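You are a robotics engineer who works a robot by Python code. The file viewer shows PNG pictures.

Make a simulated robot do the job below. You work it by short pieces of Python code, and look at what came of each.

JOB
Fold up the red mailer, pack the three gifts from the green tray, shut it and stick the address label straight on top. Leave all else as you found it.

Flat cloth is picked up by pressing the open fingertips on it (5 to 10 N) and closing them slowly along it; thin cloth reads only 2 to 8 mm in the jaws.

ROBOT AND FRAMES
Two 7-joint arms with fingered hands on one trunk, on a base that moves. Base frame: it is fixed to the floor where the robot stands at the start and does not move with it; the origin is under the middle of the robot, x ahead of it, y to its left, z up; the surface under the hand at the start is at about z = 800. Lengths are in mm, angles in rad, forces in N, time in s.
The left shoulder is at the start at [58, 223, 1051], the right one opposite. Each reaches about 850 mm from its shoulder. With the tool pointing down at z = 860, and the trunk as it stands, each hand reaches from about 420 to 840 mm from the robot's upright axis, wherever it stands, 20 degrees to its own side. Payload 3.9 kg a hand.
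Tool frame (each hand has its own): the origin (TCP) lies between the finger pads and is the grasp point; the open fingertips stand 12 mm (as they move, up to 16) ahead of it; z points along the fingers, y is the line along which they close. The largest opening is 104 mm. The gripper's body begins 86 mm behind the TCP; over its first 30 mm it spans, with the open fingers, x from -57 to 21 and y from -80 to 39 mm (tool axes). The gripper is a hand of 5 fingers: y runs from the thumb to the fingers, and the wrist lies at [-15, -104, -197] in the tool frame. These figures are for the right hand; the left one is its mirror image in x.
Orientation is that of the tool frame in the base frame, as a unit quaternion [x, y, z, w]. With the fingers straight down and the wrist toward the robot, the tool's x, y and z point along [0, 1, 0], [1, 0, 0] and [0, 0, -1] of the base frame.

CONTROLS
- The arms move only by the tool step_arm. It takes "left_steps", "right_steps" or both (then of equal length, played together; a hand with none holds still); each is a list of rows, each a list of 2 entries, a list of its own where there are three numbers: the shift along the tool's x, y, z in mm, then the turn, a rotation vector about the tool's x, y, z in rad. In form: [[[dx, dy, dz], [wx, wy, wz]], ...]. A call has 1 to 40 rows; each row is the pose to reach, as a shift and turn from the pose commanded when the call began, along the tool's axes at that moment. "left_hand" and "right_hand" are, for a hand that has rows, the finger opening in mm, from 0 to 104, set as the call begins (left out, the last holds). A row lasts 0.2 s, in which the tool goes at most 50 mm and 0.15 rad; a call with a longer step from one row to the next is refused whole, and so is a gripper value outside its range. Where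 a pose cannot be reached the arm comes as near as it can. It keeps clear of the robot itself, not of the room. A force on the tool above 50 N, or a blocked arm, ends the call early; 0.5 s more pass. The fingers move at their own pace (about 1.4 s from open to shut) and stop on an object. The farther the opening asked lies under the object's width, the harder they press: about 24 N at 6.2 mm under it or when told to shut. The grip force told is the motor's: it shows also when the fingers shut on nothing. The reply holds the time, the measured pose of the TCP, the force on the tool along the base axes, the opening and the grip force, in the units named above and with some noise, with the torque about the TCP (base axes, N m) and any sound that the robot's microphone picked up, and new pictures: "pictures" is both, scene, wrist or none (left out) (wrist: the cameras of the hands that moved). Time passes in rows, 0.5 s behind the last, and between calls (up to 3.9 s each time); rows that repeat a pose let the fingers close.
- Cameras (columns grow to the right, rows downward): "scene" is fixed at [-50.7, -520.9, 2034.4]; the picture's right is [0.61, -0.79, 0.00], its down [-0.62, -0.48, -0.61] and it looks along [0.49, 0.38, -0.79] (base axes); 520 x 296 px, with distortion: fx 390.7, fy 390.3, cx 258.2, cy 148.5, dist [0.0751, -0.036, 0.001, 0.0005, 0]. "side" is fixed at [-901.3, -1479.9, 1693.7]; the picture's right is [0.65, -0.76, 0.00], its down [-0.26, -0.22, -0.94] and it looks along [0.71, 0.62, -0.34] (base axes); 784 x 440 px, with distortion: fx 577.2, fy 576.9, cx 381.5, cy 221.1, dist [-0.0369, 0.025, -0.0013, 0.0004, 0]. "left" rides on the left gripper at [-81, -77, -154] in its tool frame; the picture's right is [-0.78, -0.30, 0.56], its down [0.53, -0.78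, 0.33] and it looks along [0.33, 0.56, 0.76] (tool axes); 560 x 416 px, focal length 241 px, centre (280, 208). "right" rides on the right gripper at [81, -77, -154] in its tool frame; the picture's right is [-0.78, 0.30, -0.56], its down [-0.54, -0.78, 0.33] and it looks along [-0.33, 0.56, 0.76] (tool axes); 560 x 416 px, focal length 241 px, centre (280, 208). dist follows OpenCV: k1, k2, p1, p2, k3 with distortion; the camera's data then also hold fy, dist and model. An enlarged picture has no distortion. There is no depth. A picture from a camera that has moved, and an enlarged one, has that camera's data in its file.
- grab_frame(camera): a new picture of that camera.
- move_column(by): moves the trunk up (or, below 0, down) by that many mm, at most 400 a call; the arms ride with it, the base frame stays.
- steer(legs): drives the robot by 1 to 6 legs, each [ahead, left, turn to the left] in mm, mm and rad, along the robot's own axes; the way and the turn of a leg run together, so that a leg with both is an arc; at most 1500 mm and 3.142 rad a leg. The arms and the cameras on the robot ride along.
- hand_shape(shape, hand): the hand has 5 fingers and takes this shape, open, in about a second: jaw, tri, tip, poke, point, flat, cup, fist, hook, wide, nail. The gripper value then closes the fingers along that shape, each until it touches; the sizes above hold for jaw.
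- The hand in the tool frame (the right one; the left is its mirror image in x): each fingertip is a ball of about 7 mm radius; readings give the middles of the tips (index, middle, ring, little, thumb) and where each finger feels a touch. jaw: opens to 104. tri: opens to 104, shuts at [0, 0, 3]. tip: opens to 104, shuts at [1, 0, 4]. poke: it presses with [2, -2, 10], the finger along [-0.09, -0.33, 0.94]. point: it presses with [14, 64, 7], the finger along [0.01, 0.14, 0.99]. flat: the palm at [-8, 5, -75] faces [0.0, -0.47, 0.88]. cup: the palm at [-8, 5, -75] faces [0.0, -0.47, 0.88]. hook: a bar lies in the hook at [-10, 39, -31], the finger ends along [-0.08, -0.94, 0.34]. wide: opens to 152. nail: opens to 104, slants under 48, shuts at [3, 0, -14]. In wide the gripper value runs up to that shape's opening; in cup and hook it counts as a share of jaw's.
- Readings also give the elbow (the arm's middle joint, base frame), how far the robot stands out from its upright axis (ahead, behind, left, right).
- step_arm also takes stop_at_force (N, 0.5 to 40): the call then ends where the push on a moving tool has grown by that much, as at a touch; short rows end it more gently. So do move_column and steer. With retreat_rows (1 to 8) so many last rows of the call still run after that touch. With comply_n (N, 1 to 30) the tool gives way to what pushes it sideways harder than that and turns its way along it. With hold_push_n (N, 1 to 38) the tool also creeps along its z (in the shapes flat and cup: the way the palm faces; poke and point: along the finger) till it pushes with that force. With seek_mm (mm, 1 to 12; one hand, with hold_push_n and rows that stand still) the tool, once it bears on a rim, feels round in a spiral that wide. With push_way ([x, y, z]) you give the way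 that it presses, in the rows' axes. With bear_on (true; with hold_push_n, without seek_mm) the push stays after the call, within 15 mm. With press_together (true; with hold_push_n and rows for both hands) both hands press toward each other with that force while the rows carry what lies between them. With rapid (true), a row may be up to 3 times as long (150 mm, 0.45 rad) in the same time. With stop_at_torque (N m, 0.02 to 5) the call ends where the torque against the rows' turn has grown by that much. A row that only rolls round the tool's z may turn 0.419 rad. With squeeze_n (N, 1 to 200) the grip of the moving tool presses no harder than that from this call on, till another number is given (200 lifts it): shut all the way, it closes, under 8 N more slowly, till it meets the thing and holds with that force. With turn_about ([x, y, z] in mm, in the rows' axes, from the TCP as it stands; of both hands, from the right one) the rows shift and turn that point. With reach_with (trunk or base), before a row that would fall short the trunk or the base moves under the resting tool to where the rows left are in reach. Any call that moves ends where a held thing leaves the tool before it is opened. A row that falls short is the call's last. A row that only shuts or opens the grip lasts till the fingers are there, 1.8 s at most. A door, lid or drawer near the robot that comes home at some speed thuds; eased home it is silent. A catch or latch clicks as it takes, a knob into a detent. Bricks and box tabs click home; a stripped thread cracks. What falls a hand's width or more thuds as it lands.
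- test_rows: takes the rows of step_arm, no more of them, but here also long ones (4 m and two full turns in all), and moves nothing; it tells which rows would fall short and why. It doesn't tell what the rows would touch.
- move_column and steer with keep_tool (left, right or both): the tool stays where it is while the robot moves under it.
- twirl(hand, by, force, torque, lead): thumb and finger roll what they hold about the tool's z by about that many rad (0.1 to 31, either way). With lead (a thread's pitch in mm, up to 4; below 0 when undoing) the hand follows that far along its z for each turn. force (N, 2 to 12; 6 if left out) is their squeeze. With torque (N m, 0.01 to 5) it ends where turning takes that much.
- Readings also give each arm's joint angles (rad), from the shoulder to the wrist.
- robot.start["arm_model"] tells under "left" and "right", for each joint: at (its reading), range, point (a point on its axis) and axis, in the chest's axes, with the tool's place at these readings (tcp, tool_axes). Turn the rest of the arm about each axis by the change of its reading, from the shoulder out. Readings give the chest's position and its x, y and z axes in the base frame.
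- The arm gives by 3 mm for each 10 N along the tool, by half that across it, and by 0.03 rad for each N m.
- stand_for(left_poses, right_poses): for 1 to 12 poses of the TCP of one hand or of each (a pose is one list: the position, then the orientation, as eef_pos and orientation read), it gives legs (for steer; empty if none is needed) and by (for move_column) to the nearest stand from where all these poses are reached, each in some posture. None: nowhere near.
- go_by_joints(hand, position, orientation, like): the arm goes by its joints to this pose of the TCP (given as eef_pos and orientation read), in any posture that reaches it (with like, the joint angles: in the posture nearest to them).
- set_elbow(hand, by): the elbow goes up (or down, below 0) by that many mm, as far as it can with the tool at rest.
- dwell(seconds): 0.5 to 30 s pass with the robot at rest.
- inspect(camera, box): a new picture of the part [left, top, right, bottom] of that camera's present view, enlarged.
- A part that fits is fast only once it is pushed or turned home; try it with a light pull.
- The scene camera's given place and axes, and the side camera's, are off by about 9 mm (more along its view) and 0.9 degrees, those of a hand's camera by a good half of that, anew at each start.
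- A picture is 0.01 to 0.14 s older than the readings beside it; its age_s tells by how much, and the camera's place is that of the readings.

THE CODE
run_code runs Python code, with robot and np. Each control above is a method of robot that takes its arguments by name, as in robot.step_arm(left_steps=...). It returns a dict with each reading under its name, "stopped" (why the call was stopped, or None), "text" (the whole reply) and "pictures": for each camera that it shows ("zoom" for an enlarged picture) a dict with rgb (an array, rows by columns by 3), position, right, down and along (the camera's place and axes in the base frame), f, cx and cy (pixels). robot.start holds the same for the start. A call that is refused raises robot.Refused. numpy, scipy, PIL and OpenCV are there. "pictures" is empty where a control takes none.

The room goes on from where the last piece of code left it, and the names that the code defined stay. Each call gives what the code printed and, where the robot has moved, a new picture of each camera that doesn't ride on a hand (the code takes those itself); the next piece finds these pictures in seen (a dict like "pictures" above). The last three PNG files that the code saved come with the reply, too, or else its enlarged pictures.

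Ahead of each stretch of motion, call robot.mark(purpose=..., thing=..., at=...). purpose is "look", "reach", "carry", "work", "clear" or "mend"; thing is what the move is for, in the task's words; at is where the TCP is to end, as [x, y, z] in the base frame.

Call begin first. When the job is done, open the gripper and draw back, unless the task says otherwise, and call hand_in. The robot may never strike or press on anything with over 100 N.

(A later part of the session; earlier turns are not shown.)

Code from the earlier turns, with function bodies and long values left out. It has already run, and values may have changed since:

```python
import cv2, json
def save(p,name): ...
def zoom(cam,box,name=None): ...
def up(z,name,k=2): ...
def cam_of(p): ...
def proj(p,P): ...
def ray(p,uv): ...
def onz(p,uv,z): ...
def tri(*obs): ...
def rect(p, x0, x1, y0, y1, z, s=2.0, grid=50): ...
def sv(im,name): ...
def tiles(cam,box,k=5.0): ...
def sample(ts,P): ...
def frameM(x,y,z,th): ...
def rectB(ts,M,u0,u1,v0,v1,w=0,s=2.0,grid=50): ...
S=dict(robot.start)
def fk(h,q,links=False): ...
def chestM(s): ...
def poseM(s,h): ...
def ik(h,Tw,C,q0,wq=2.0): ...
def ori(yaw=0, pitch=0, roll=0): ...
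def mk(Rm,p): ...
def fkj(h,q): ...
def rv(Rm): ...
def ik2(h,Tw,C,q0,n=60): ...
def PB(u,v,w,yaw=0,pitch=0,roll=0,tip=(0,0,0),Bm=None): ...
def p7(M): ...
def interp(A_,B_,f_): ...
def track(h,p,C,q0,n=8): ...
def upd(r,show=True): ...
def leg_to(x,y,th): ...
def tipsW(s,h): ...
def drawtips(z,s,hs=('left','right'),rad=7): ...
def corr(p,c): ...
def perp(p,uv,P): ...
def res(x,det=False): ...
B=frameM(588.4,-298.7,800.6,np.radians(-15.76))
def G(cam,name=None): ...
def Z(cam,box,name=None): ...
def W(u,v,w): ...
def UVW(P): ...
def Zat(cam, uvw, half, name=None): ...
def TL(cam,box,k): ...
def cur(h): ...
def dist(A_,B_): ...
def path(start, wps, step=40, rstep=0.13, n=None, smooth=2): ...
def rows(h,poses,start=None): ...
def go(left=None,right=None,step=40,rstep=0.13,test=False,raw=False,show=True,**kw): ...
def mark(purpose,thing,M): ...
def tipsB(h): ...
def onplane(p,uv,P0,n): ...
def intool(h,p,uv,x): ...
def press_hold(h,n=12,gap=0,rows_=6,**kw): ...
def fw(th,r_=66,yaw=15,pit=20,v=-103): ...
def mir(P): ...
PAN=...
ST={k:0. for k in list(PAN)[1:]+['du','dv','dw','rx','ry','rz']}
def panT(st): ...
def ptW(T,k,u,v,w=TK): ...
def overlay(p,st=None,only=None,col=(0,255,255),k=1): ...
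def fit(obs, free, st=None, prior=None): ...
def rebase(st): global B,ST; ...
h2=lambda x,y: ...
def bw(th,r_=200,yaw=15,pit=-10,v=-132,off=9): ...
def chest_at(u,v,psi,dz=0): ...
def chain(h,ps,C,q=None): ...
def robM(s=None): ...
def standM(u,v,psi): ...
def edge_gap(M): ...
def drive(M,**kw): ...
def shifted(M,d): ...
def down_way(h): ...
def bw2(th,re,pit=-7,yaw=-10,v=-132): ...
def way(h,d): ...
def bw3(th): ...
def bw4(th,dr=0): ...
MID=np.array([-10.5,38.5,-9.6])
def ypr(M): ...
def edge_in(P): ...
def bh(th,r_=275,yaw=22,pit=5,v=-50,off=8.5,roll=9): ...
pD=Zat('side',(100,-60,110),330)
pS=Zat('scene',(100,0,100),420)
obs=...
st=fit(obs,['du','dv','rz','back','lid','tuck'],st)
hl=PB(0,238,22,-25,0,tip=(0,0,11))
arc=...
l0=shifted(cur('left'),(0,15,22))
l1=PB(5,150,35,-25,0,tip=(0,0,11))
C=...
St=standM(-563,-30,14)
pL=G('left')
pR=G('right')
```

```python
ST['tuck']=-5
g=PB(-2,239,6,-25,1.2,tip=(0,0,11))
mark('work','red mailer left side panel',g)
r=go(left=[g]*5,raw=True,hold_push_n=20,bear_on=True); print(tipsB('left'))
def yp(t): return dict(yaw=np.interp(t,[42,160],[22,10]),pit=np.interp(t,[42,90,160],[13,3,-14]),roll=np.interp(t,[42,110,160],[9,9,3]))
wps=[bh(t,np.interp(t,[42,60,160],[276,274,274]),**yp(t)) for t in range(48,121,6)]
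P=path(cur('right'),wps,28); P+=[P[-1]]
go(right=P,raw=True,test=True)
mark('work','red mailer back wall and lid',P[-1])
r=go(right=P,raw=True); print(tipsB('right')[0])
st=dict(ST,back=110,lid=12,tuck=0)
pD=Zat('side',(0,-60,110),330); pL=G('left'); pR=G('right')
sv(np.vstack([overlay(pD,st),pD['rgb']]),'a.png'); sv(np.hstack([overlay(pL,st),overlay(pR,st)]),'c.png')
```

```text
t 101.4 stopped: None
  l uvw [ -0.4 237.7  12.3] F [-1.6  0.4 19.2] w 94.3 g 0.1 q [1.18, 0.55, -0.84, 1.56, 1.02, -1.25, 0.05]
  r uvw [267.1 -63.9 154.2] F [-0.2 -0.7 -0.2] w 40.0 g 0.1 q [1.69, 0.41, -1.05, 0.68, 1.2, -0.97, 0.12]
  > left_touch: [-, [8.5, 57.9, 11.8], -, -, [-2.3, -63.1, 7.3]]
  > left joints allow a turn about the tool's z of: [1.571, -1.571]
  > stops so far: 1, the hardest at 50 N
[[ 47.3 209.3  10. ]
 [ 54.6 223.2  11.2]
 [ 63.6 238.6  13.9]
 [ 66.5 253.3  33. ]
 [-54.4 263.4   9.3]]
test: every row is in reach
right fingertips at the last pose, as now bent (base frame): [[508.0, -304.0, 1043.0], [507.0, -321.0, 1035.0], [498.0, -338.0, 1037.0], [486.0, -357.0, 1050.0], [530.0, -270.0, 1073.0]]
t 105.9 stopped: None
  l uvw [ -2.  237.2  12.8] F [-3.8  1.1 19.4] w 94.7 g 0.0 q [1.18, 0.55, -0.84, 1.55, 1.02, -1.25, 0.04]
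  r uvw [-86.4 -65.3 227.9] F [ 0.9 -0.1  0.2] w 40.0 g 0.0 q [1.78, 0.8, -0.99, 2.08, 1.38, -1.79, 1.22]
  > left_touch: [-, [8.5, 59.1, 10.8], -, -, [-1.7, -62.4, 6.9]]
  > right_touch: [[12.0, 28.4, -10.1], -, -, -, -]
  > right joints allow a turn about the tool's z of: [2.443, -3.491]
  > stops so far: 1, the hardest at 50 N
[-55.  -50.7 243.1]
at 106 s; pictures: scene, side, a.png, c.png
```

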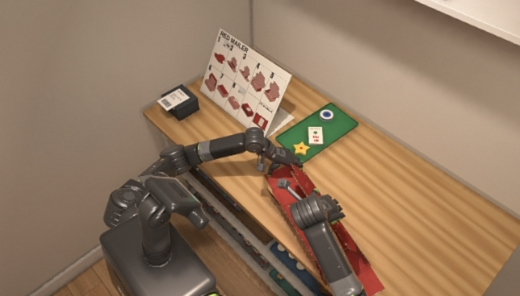

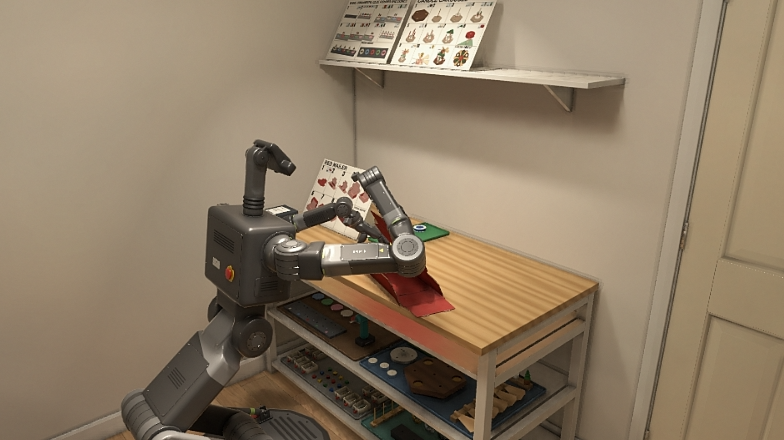

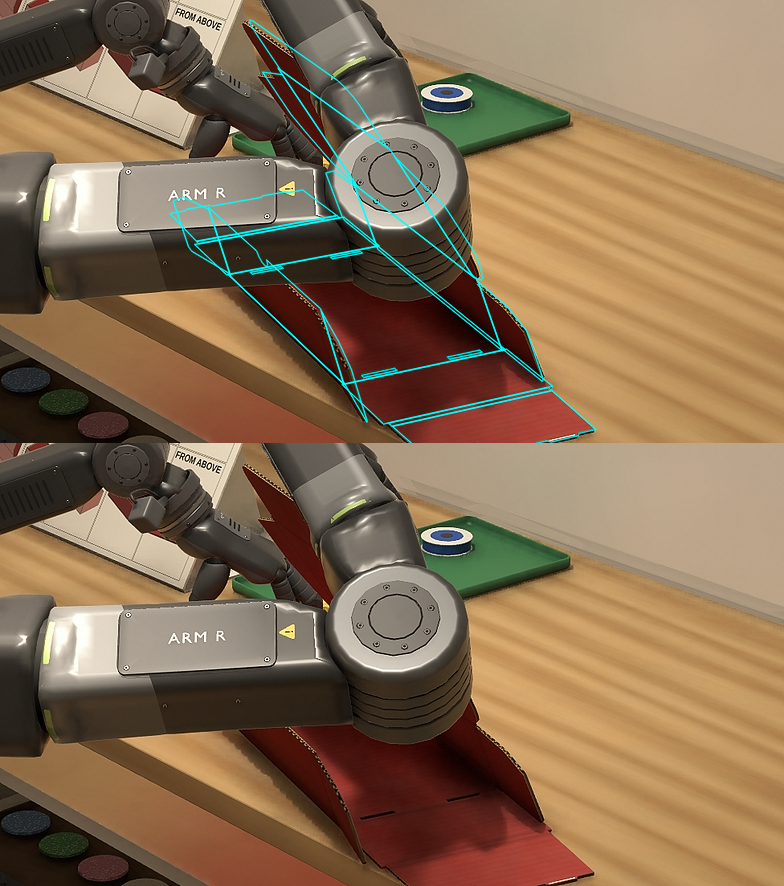

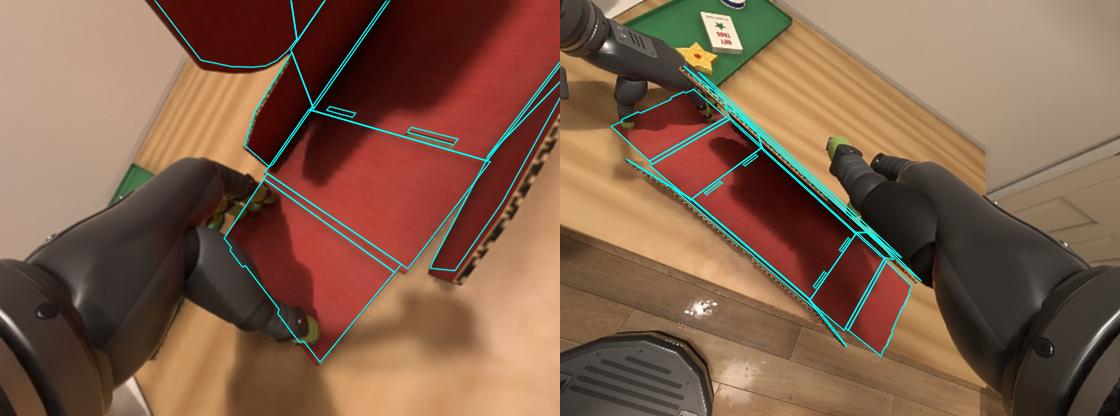

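```python
wps=[bh(t,274,**yp(t)) for t in range(126,147,5)]
P=path(cur('right'),wps,28)
mark('work','red mailer back wall and lid',bh(160,274,**yp(160)))
r=go(right=P,raw=True,show=False)
wps=[bh(t,274,**yp(t)) for t in (150,154,158,161)]
P=path(cur('right'),wps,12); P+=[P[-1]]*3
r=go(right=P,raw=True,stop_at_force=4); print(tipsB('right'))
st=dict(ST,back=148,lid=14,tuck=0)
pD=Zat('side',(-20,-60,60),260); pL=G('left'); pR=G('right')
sv(np.vstack([overlay(pD,st),pD['rgb']]),'a.png'); sv(np.hstack([overlay(pL,st),overlay(pR,st)]),'c.png')
```

```text
t 111.2 stopped: None
  l uvw [ -2.4 237.6  12.8] F [-3.7  2.4 20.2] w 92.1 g 0.2 q [1.18, 0.55, -0.84, 1.55, 1.03, -1.26, 0.04]
  r uvw [-215.1  -63.8   90.4] F [ 2.7 -2.   3.6] w 40.0 g 0.1 q [1.76, 0.77, -1.32, 2.5, 1.38, -1.76, 1.76]
  > left_touch: [-, [9.3, 59.7, 11.6], -, -, [-3.8, -64.9, 8.7]]
  > right_touch: [-, [-11.5, 38.9, -3.6], -, -, -]
  > right joints allow a turn about the tool's z of: [2.094, -4.538]
  > stops so far: 1, the hardest at 50 N
[[-180.9  -50.2   99.9]
 [-175.5  -66.5   91.2]
 [-176.7  -86.1   96.1]
 [-179.3 -106.7  112.1]
 [-167.1   -7.6  122.6]]
at 113 s; pictures: scene, side, a.png, c.png
```

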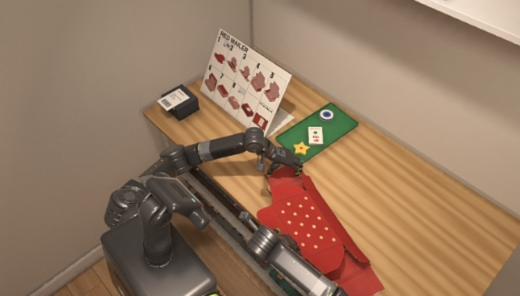

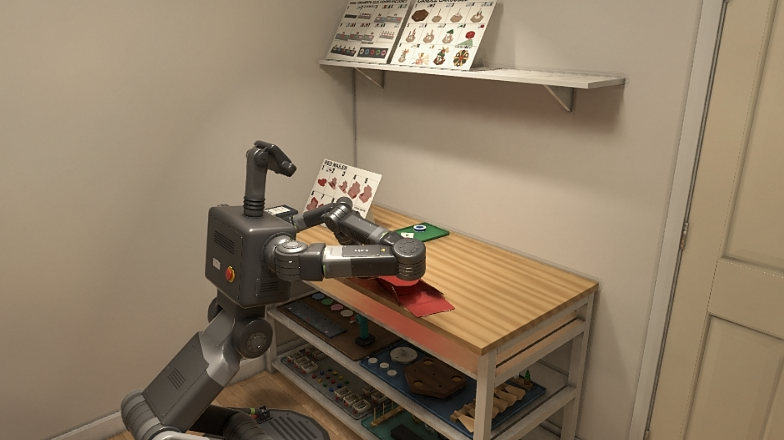

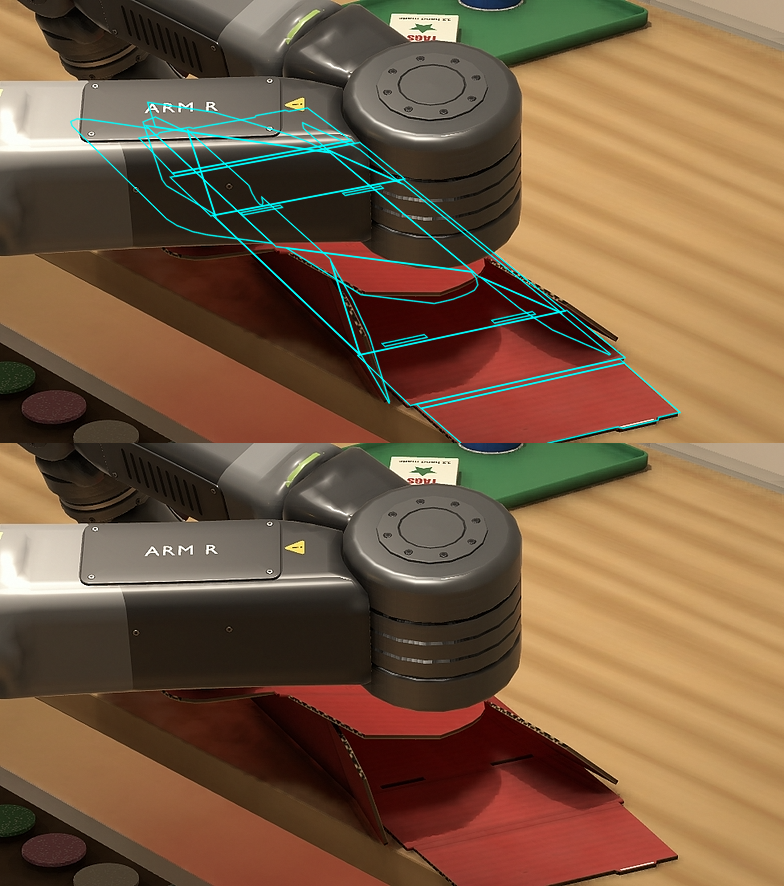

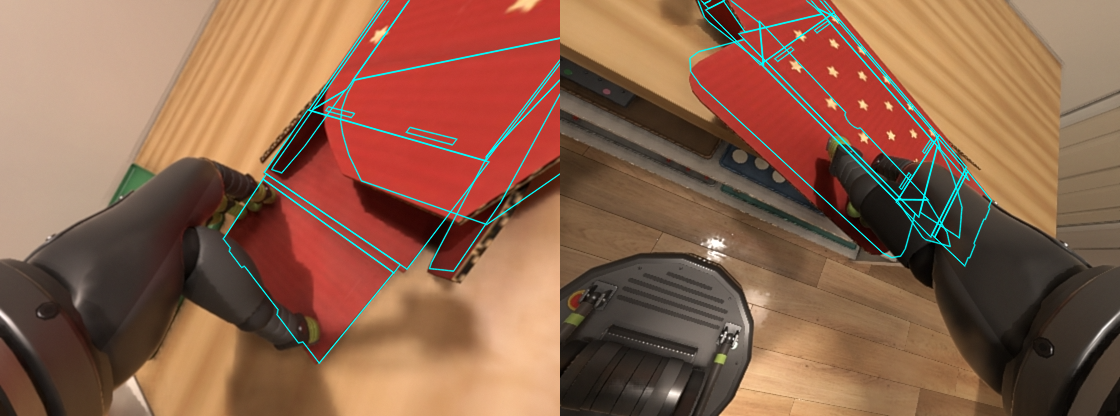

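```python
def bm(u,w,v=-66): return PB(u,v,w,10,-12,2,tip=MID)
wps=[bm(-160,97),bm(-120,97),bm(-70,86),bm(-30,73),bm(-8,65)]
mark('work','red mailer back wall',bm(-8,50))
P=path(cur('right'),wps,25); r=go(right=P,raw=True)
P=[bm(-8,w) for w in(61,57,54,51,49)]; P+=[P[-1]]*3
r=go(right=P,raw=True,stop_at_force=10); print(tipsB('right'))
st=dict(ST,back=151,lid=10,tuck=0)
pD=Zat('side',(-20,-60,60),260); pL=G('left'); pR=G('right')
sv(np.vstack([overlay(pD,st),pD['rgb']]),'a.png'); sv(np.hstack([overlay(pL,st),overlay(pR,st)]),'c.png')
```

```text
t 115.2 stopped: None
  l uvw [ -2.2 237.5  12.8] F [-0.8  1.4 20.9] w 92.3 g 0.1 q [1.18, 0.55, -0.84, 1.55, 1.03, -1.26, 0.04]
  r uvw [-47.6 -63.2  64.4] F [-0.8  0.8  4.4] w 39.9 g 0.1 q [1.67, 0.81, -1.39, 2.0, 1.18, -1.54, 1.24]
  > left_touch: [-, [9.6, 60.4, 10.9], -, -, [-4.0, -65.5, 8.0]]
  > right_touch: [-, [-5.7, 31.3, -3.8], -, -, -]
  > right joints allow a turn about the tool's z of: [2.443, -3.665]
  > stops so far: 1, the hardest at 50 N
t 117.1 stopped: stopped in row 6 (right hand): the force on the tool changed by as much as was asked; the commanded pose now lies on the row's line, as far along as the tool got
  l uvw [ -2.4 237.6  13.1] F [-0.7  0.5 19.5] w 93.1 g 0.0 q [1.18, 0.55, -0.84, 1.56, 1.03, -1.25, 0.04]
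  r uvw [-45.9 -61.3  60.1] F [-1.9 -0.6  7.9] w 39.8 g 0.0 q [1.65, 0.81, -1.39, 2.01, 1.13, -1.53, 1.26]
  > left_touch: [-, [7.8, 60.2, 11.6], -, -, [-4.1, -64.0, 7.3]]
  > right_touch: [-, [-8.4, 35.3, -2.0], -, -, -]
  > right joints allow a turn about the tool's z of: [2.443, -3.665]
  > stops so far: 1, the hardest at 50 N
  > stopped in row 6 (right hand): the force on the tool changed by as much as was asked; the commanded pose now lies on the row's line, as far along as the tool got
[[ -12.2  -47.9   71.6]
 [  -6.   -64.5   62. ]
 [  -8.1  -83.8   68.2]
 [ -11.8 -104.3   84. ]
 [   0.5   -5.4   95. ]]
at 119 s; pictures: scene, side, a.png, c.png
```

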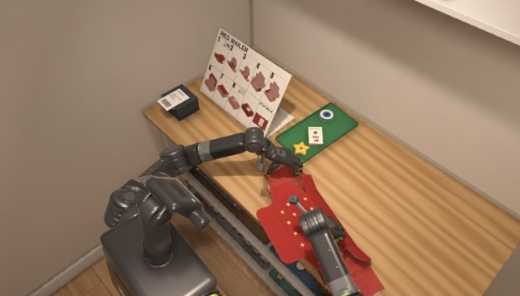

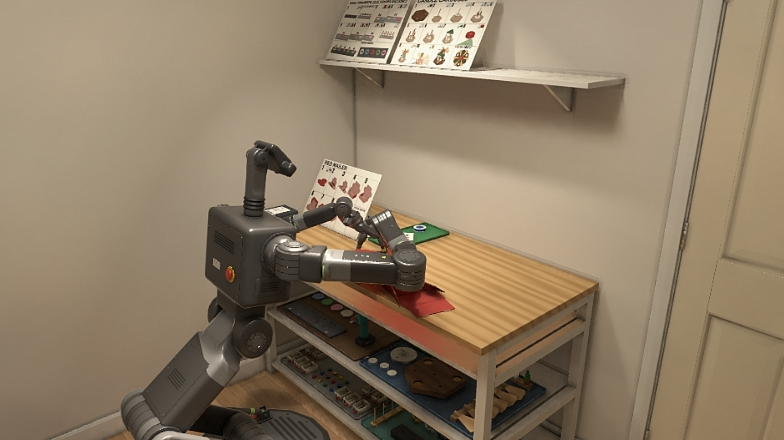

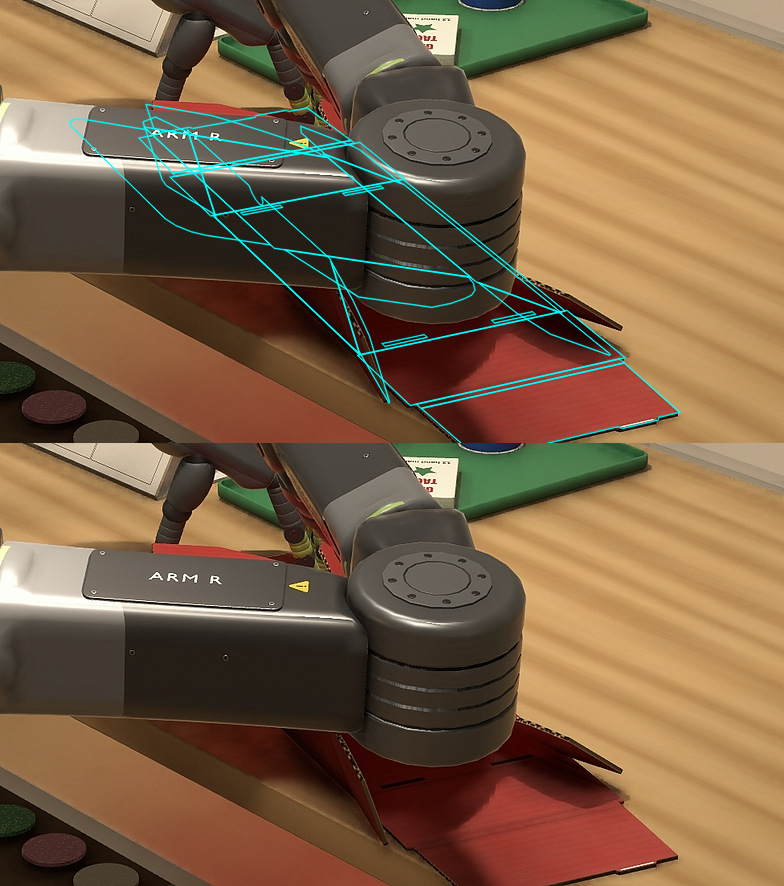

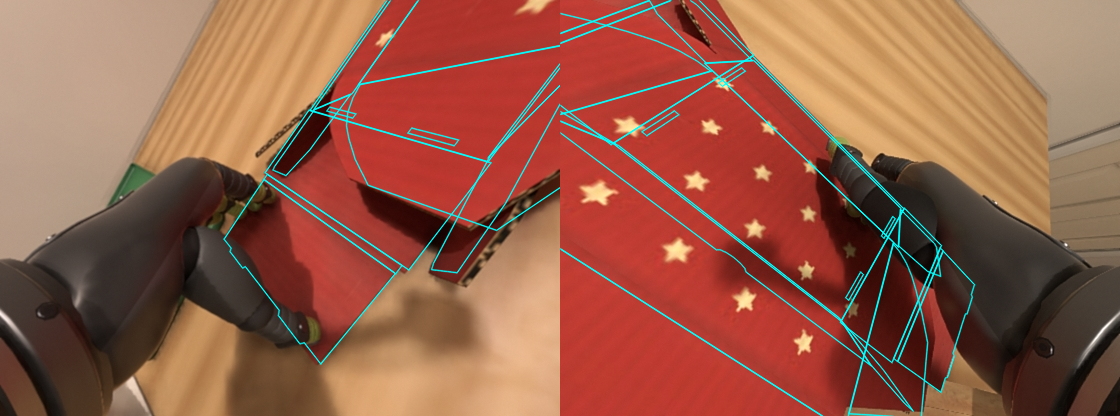

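```python
wps=[bm(-20,74),bm(-60,96),bm(-105,126),bm(-132,158)]+[bh(t,274,**yp(t)) for t in range(134,61,-8)]
P=path(cur('right'),wps,30); P+=[P[-1]]
go(right=P,raw=True,test=True)
mark('clear','red mailer lid',P[-1])
r=go(right=P,raw=True); print(tipsB('right')[0])
st=dict(ST,back=66,lid=12,tuck=0,earBL=-10,earBR=-10)
pD=Zat('side',(20,-60,110),330); pL=G('left'); pR=G('right'); pS=Zat('scene',(40,0,80),430)
sv(np.vstack([overlay(pD,st),pD['rgb']]),'a.png'); sv(np.vstack([np.hstack([overlay(pL,st),overlay(pR,st)]),np.hstack([pL['rgb'],pR['rgb']])]),'c.png'); sv(overlay(pS,st,k=2),'b.png')
```

```text
test: every row is in reach
right fingertips at the last pose, as now bent (base frame): [[751.0, -414.0, 1032.0], [754.0, -431.0, 1023.0], [746.0, -449.0, 1024.0], [732.0, -469.0, 1034.0], [765.0, -379.0, 1065.0]]
t 127.0 stopped: None
  l uvw [ -1.7 237.5  12.7] F [-1.3  2.1 21.1] w 92.3 g 0.0 q [1.18, 0.55, -0.84, 1.55, 1.03, -1.25, 0.04]
  r uvw [185.5 -65.  209. ] F [-0.2  0.1  0. ] w 39.8 g 0.1 q [1.8, 0.6, -1.2, 1.13, 1.24, -1.18, 0.48]
  > left_touch: [-, [8.9, 60.9, 10.9], -, -, [-4.4, -64.8, 8.0]]
  > right joints allow a turn about the tool's z of: [1.396, -0.873]
  > stops so far: 1, the hardest at 50 N
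[212.4 -50.6 231.6]
at 130 s; pictures: scene, side, a.png, c.png, b.png
```

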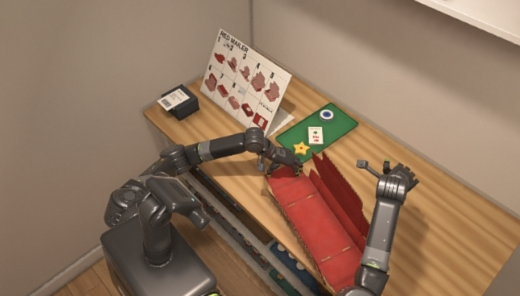

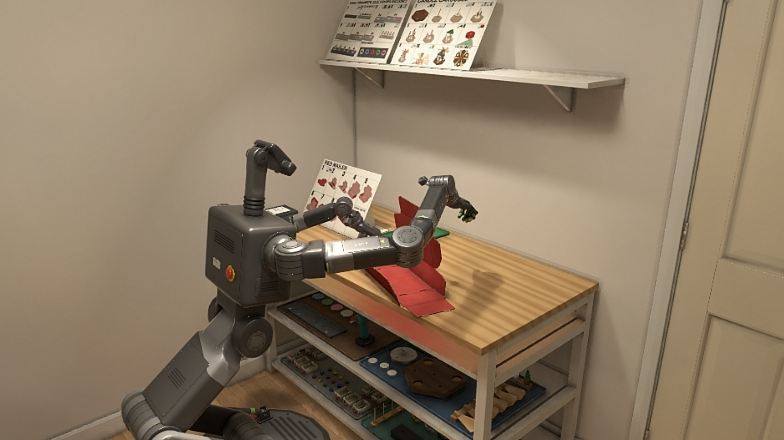

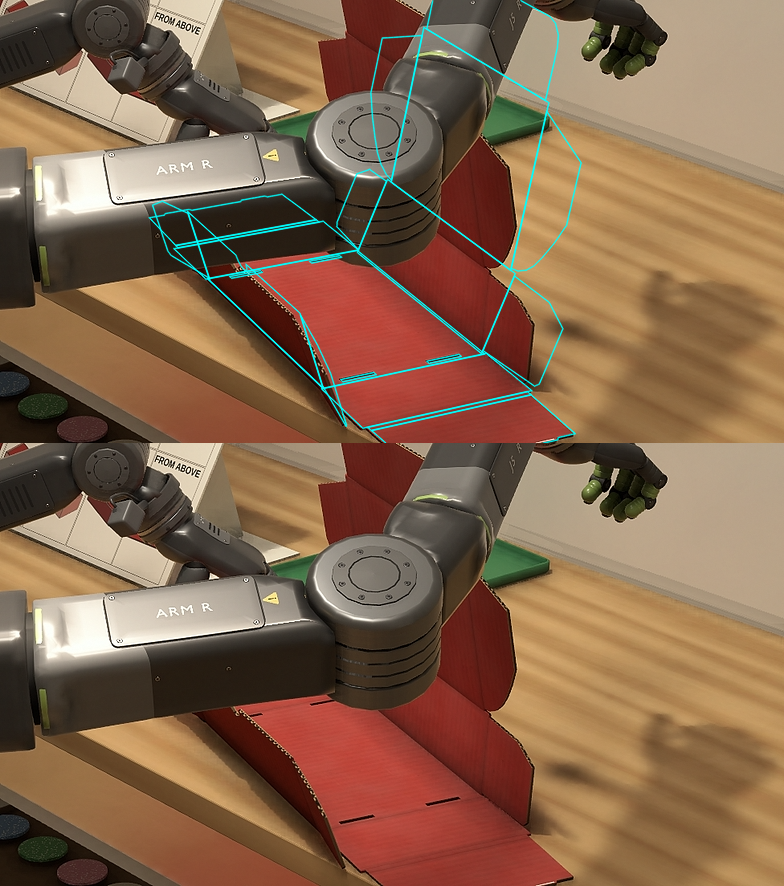

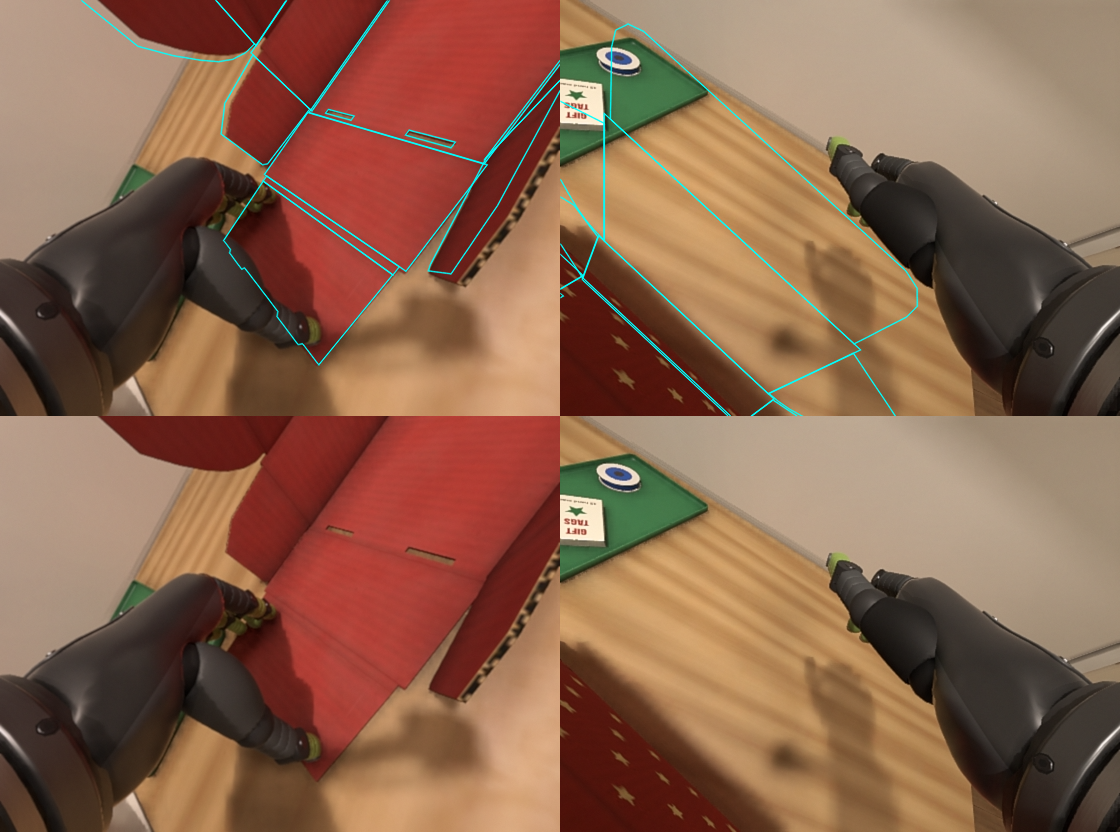

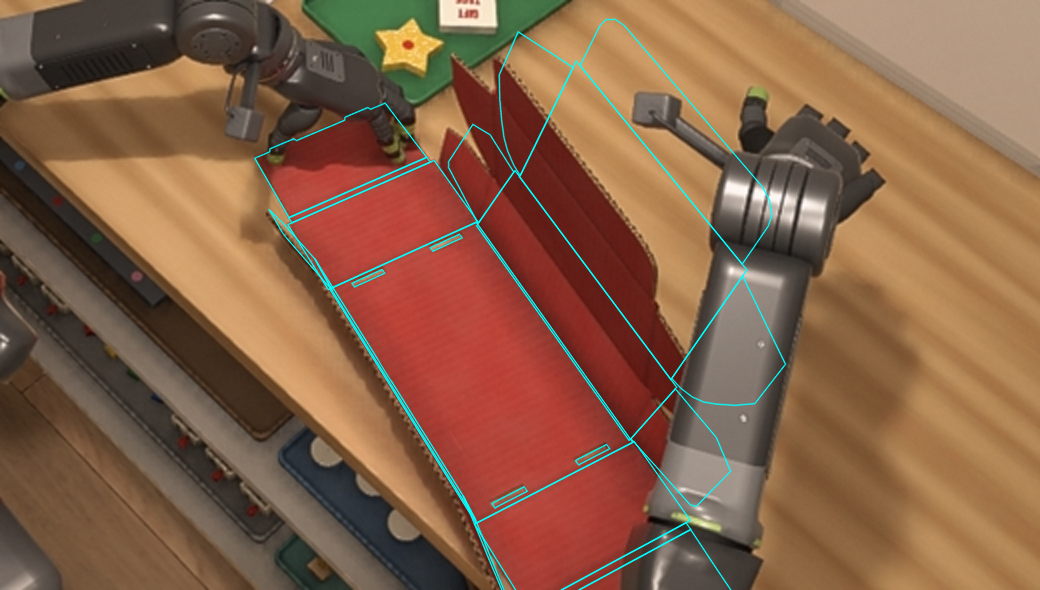

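```python
pS=Zat('scene',(20,40,80),330); pD=Zat('side',(20,-60,110),360); pL=G('left')
sv(cv2.resize(pS['rgb'],None,fx=2,fy=2,interpolation=cv2.INTER_CUBIC),'b.png'); sv(cv2.resize(pD['rgb'],None,fx=1.5,fy=1.5,interpolation=cv2.INTER_CUBIC),'a.png'); sv(cv2.resize(pL['rgb'],None,fx=2,fy=2,interpolation=cv2.INTER_CUBIC),'c.png')
```

```text
at 134 s; pictures: b.png, a.png, c.png
```

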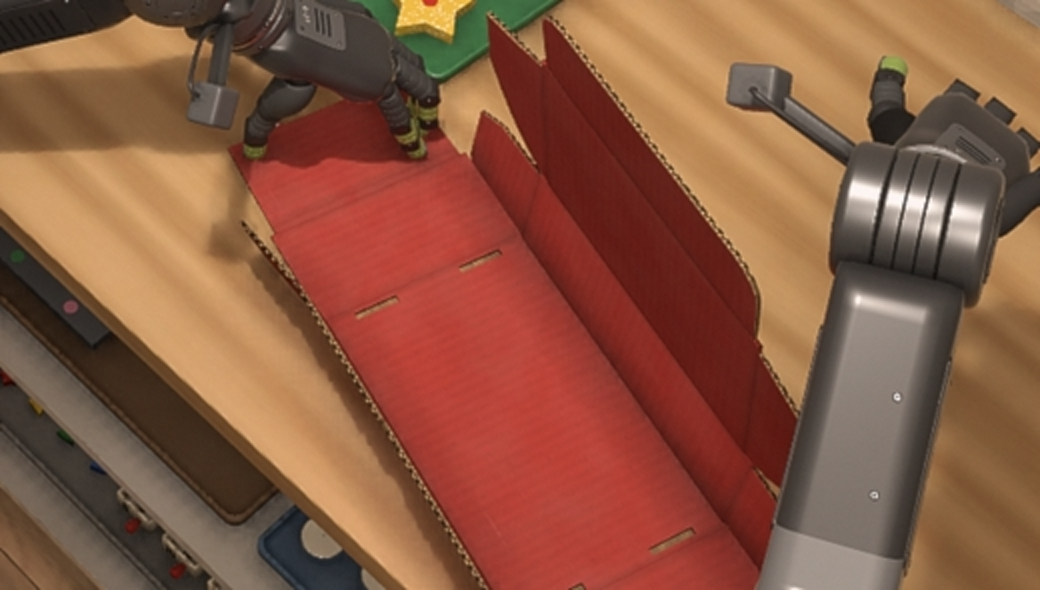

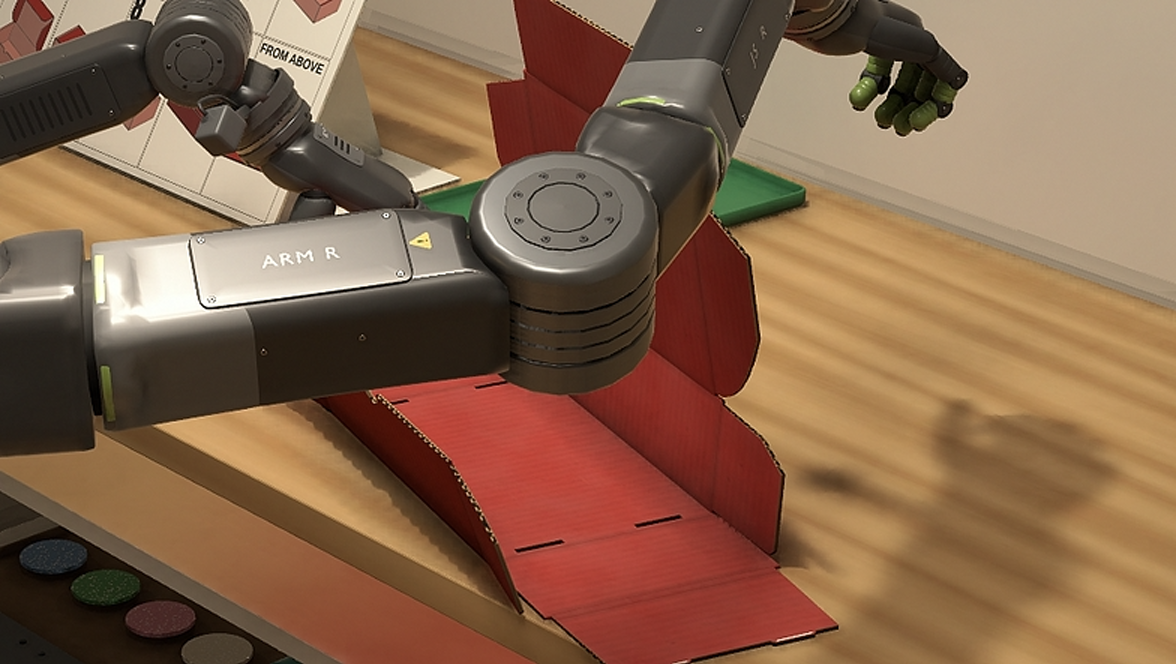

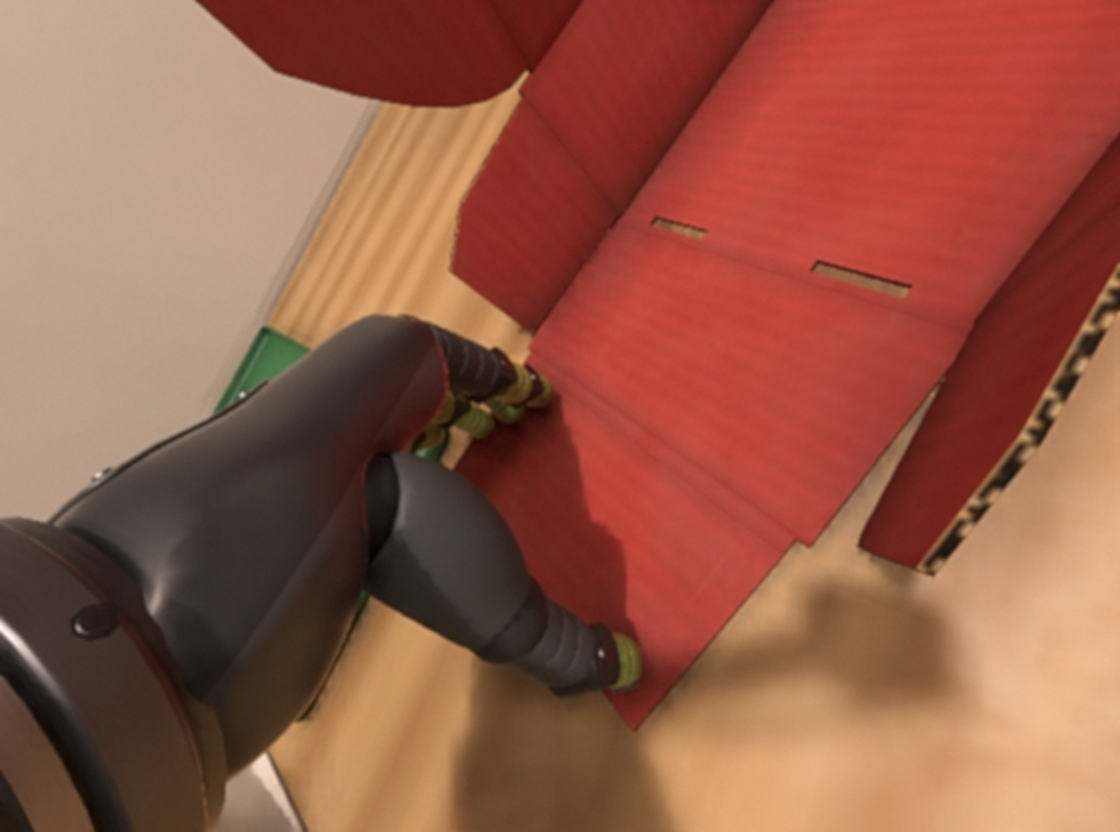

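```python
h15=lambda x,y:((x+.5)/1.5-.5,(y+.5)/1.5-.5)
obs=[(pL,h2(680,229),'base',(40.5,114.3)),(pL,h2(861,279),'base',(-40.5,114.3)),(pL,h2(637,729),'rollL',(-70.8,275.3)),(pL,h2(453,270),'earBL',(133.7,189.9)),(pL,h2(277,71),'flapL',(217.4,175.5)),(pL,h2(921,568),'earFL',(-133.7,189.9)),
(pL,h2(1090,310),'front',(-151.5,10.5,3),(-151.5,100,3)),
(pS,h2(480,261),'base',(40.5,114.3)),(pS,h2(376,308),'base',(-40.5,114.3)),(pS,h2(672,541),'base',(40.5,-114.3)),(pS,h2(489,15),'flapL',(271.6,175.5)),(pS,h2(483,114),'earBL',(133.7,189.9)),(pS,h2(540,172),'back',(151.5,117.5)),(pS,h2(750,466),'back',(151.5,-117.5)),(pS,h2(757,345),'lid',(301.7,-110)),
(pS,h2(400,455),'front',(-151.5,10.5,1.5),(-151.5,100,1.5)),(pS,h2(245,222),'earFL',(-133.7,189.9)),(pS,h2(660,161),'tuck',(369,50,1.5),(369,-50,1.5)),
(pD,h15(658,521),'base',(40.5,-114.3)),(pD,h15(540,546),'base',(-40.5,-114.3)),(pD,h15(838,626),'rollR',(70.8,-275.3)),(pD,h15(780,472),'earBR',(133.7,-189.9)),(pD,h15(722,399),'back',(151.5,-117.5)),(pD,h15(746,258),'flapR',(271.6,-175.5)),(pD,h15(487,84),'flapL',(271.6,175.5)),(pD,h15(499,545),'earFR',(-133.7,-189.9))]
st=fit(obs,['du','dv','rz','back','lid','tuck','front','earBL','earBR','earFL','earFR','flapL','flapR'],dict(ST,back=78,lid=20)); rebase(st)
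sv(overlay(pS,k=2),'b.png'); sv(overlay(pD,k=1.5),'a.png')
```

```text
{'du': 0.1, 'dv': 1.3, 'rz': -0.2, 'back': 85.5, 'lid': 14.3, 'tuck': 2.7, 'front': 69.0, 'earBL': -1.8, 'earBR': -0.8, 'earFL': -7.1, 'earFR': -7.9, 'flapL': -1.3, 'flapR': -0.2} res [ 0.1 -1.7  0.2 -1.6  0.6 -0.2 -0.4 -0.   1.1 -0.6  0.6 -1.2  0.4 -0.2
 -0.6  0.2 -0.8  0.  -0.1 -0.8 -2.1 -1.2 -2.8  0.1  1.3  1.  -0.9  1.1
  2.2 -0.5 -2.1 -2.5 -0.   0.  -0.1 -0.3 -0.1  0.1 -1.   0.2  1.7 -0.4
  1.5  0.1  0.2 -0.4 -1.3 -0.4 -0.8]
B [ 578.9 -279.1  800.6] -24.78
at 134 s; pictures: b.png, a.png
```

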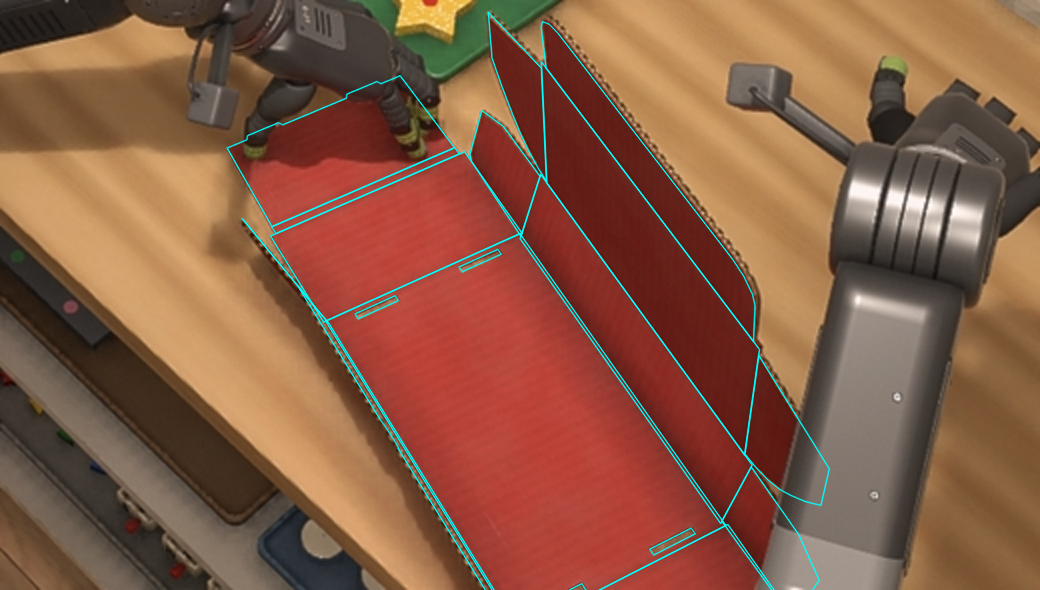

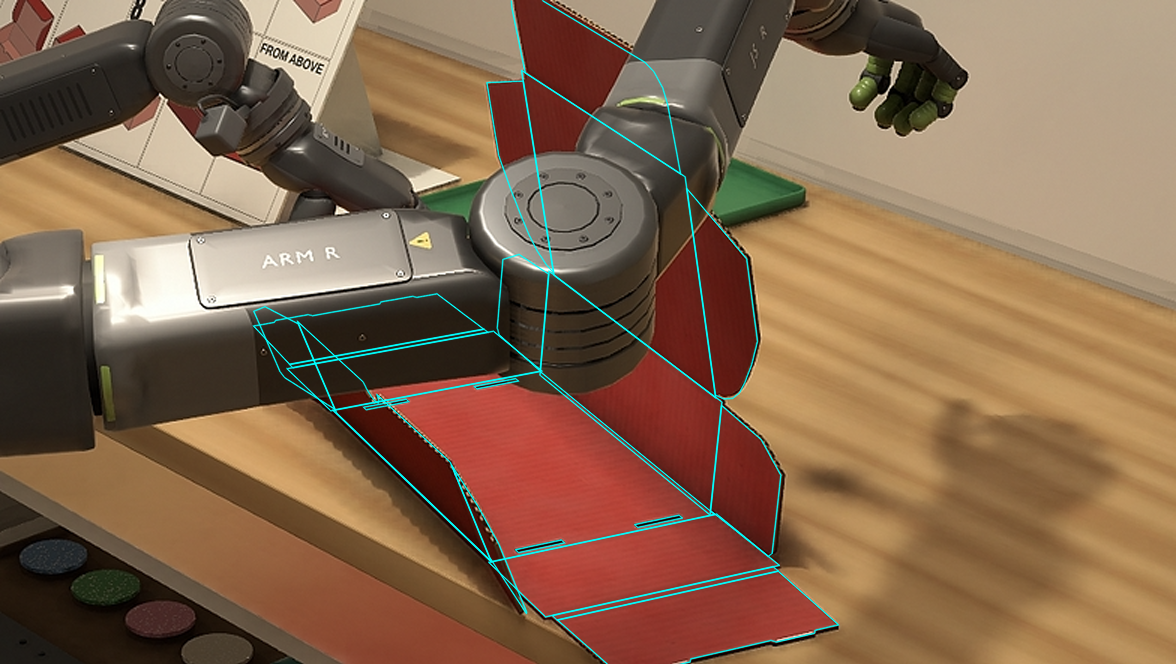

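```python
MCP=np.array([[10,28,-72],[-9,31,-68],[-28,28,-72],[-46,22,-80.]])
def jaw_tips(op):
    a=np.array([[6,59,3],[-11,59,4],[-28,60,0],[-43,57,-19],[0,-60,2.]]); b=np.array([[6,7,4],[-11,7,4],[-27,8,0],[-42,10,-12],[0,-8,3.]]); f_=op/104
    return a*f_+b*(1-f_)
CURL=[[-9.1,-3.6,-46.9],[-25,-6.9,-56],[-36.4,-7.9,-61.3]]
def tips_of(shape,op=104):
    if shape=='jaw': return jaw_tips(op)
    if shape=='tip' or (shape=='nail' and op>48): return np.array([[0.5,7+op/2,2]]+CURL+[[0.7,-8-op/2,2]])
    if shape=='nail': return np.array([[1.5,6.5+op/2,-14]]+CURL+[[0.9,-8.2-op/2,-15]])
    if shape=='hook': return np.array([[8.4,34.4,-16.1],[-10.5,38.5,-9.6],[-29.3,34.7,-14.9],[-47.8,26.2,-28.0],[47.8,50.8,-41.9]])
def finger(m,t,L_=(42,27,19),k=0.85):
    d=t-m; D=np.linalg.norm(d[1:])
    def pts(a):
        an=np.array([0,a,a+k*a]); return np.vstack([[0,0],np.cumsum(np.array(L_)[:,None]*np.c_[np.cos(an),np.sin(an)],0)])
    As=np.linspace(0,2.0,41); a=As[np.argmin([abs(np.linalg.norm(pts(a)[-1])-D) for a in As])]; p=pts(a)
    ang=np.arctan2(d[2],d[1])-np.arctan2(p[-1,1],p[-1,0]); p=p@np.array([[np.cos(ang),np.sin(ang)],[-np.sin(ang),np.cos(ang)]])*D/np.linalg.norm(p[-1])
    return np.c_[m[0]+d[0]*np.array([0,.47,.78,1]),m[1]+p[:,0],m[2]+p[:,1]]
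def caps(a,b,r0,r1,name,out,n=None):
    n=n or max(2,int(np.linalg.norm(np.subtract(b,a))/(0.7*min(r0,r1)))+1)
    for f_ in np.linspace(0,1,n): out.append((np.array(a,float)*(1-f_)+np.array(b,float)*f_,r0*(1-f_)+r1*f_,name))
_HC={}
def hand_model(h,tips,slant=False):
    tips=np.array(tips,float); key=(h,tips.round(0).tobytes(),slant)
    if key in _HC: return _HC[key]
    o=[]
    for i,nm in enumerate(('index','middle','ring','little')):
        p=finger(MCP[i],tips[i],(42,27,19) if i<3 else (36,23,17))
        caps(p[0],p[1],10.5,9,nm+'1',o); caps(p[1],p[2],9,8,nm+'2',o); caps(p[2],p[3],8,6.7,nm+'3',o)
        caps(MCP[i]+[0,-8,-2],[-15+(MCP[i][0]+18)*.6,-42,-118],13,19,'palm',o)
    t=tips[4]; b=np.array([6,-22,-92.])
    if t[0]>25: b=np.array([18,-25,-100.]); ip=t+(b-t)*.2; mp=t+(b-t)*.55
    elif slant: ip=t+[0,-22,-12]; mp=(ip+b)/2+[0,-6,0]
    else:
        d=(t-b)/np.linalg.norm(t-b); nrm=np.array([0,-d[2],d[1]]); bow=np.interp(t[1],[-60,-8],[4,10]); ip=t-19*d+nrm*bow*.8; mp=t-55*d+nrm*bow
    caps(b,mp,17,13,'thumb1',o); caps(mp,ip,11.5,9.5,'thumb2',o); caps(ip,t,9.5,7.8,'thumb3',o)
    caps([-15,-55,-132],[-15,-75,-158],33,35,'flange',o,3); o.append((np.array([-15,-104,-197.]),56,'wrist'))
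    o.append((np.array([86,-85,-165.]),23,'cam')); caps([80,-85,-165],[15,-68,-148],9,9,'bracket',o)
    P=np.array([a for a,_,_ in o]); 
    if h=='left': P[:,0]*=-1
    _HC[key]=(P,np.array([r_ for _,r_,_ in o]),[n for _,_,n in o]); return _HC[key]
def hm(h,shape,op=104): return hand_model(h,tips_of(shape,op),shape=='nail' and op<=48)
def hm_now(h):
    t=np.array(S[h+'_fingertips'],float); 
    if h=='left': t[:,0]*=-1
    return hand_model(h,t,S[h+'_shape']=='nail' and t[4,2]<-8)
def polydist(Q,pl):
    pl=np.array(pl,float); a=pl; b=np.roll(pl,-1,0); ab=b-a
    t=np.clip(((Q[:,None,:]-a)*ab).sum(-1)/(ab*ab).sum(-1),0,1); d=np.linalg.norm(Q[:,None,:]-a-t[...,None]*ab,axis=-1).min(1)
    c=((a[:,1]>Q[:,None,1])!=(b[:,1]>Q[:,None,1]))&(Q[:,None,0]<ab[:,0]*(Q[:,None,1]-a[:,1])/np.where(ab[:,1]==0,1e-9,ab[:,1])+a[:,0])
    return np.where(c.sum(1)%2==1,0,d)
def clear(M,model,st=None,lim=12,T=None):
    P,r_,nm=model; P=P@M[:3,:3].T+M[:3,3]; T=T or panT(ST if st is None else st); out={}
    for k in PAN:
        Q=(P-T[k][:3,3])@T[k][:3,:3]; d=np.hypot(polydist(Q[:,:2],PAN[k][3]),np.maximum(np.abs(Q[:,2]-1.5)-1.5,0))-r_; i=d.argmin()
        if d[i]<lim: out[k]=(round(float(d[i])),nm[i])
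    d=P[:,2]-B[2,3]-r_; i=d.argmin()
    if d[i]<lim: out['table']=(round(float(d[i])),nm[i])
    return out
def hh(Ml,ml,Mr,mr):
    a=ml[0]@Ml[:3,:3].T+Ml[:3,3]; b=mr[0]@Mr[:3,:3].T+Mr[:3,3]
    d=np.linalg.norm(a[:,None]-b,axis=-1)-ml[1][:,None]-mr[1]; i,j=np.unravel_index(d.argmin(),d.shape); return round(float(d[i,j])),ml[2][i],mr[2][j]
def arm_model(h,M,q=None,C=None):
    C=chestM(S) if C is None else C
    q,e=track(h,M,C,np.array(S[h+'_joint angles']) if q is None else q,4); ps=fkj(h,q)[3]@C[:3,:3].T+C[:3,3]; o=[]
    caps(ps[5],ps[4]+(ps[4]-ps[5])*.35,42,46,'forearm',o); o.append((ps[3],62,'elbow')); caps(ps[3],ps[1],50,50,'upper',o)
    return (np.array([a for a,_,_ in o]),np.array([r_ for _,r_,_ in o]),[n for _,_,n in o]),q,e
def drawm(im,p,M,model,k=1,col=(0,255,0)):
    P=model[0]@M[:3,:3].T+M[:3,3]
    for c,r_ in zip(P,model[1]):
        d=(c-p['position'])@p['along']
        if d>20:
            uv=(proj(p,c)+.5)*k; cv2.circle(im,(int(uv[0]),int(uv[1])),int(p['f']*k*r_/d),col,1)
    return im
im=cv2.resize(pD['rgb'],None,fx=1.5,fy=1.5); drawm(im,pD,cur('left'),hm_now('left'),1.5); drawm(im,pD,cur('right'),hm_now('right'),1.5); drawm(im,pD,np.eye(4),arm_model('right',cur('right'))[0],1.5); sv(im,'a.png')
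im=cv2.resize(pS['rgb'],None,fx=2,fy=2); drawm(im,pS,cur('left'),hm_now('left'),2); drawm(im,pS,cur('right'),hm_now('right'),2); sv(im,'b.png')
```

```text
at 134 s; pictures: a.png, b.png
```

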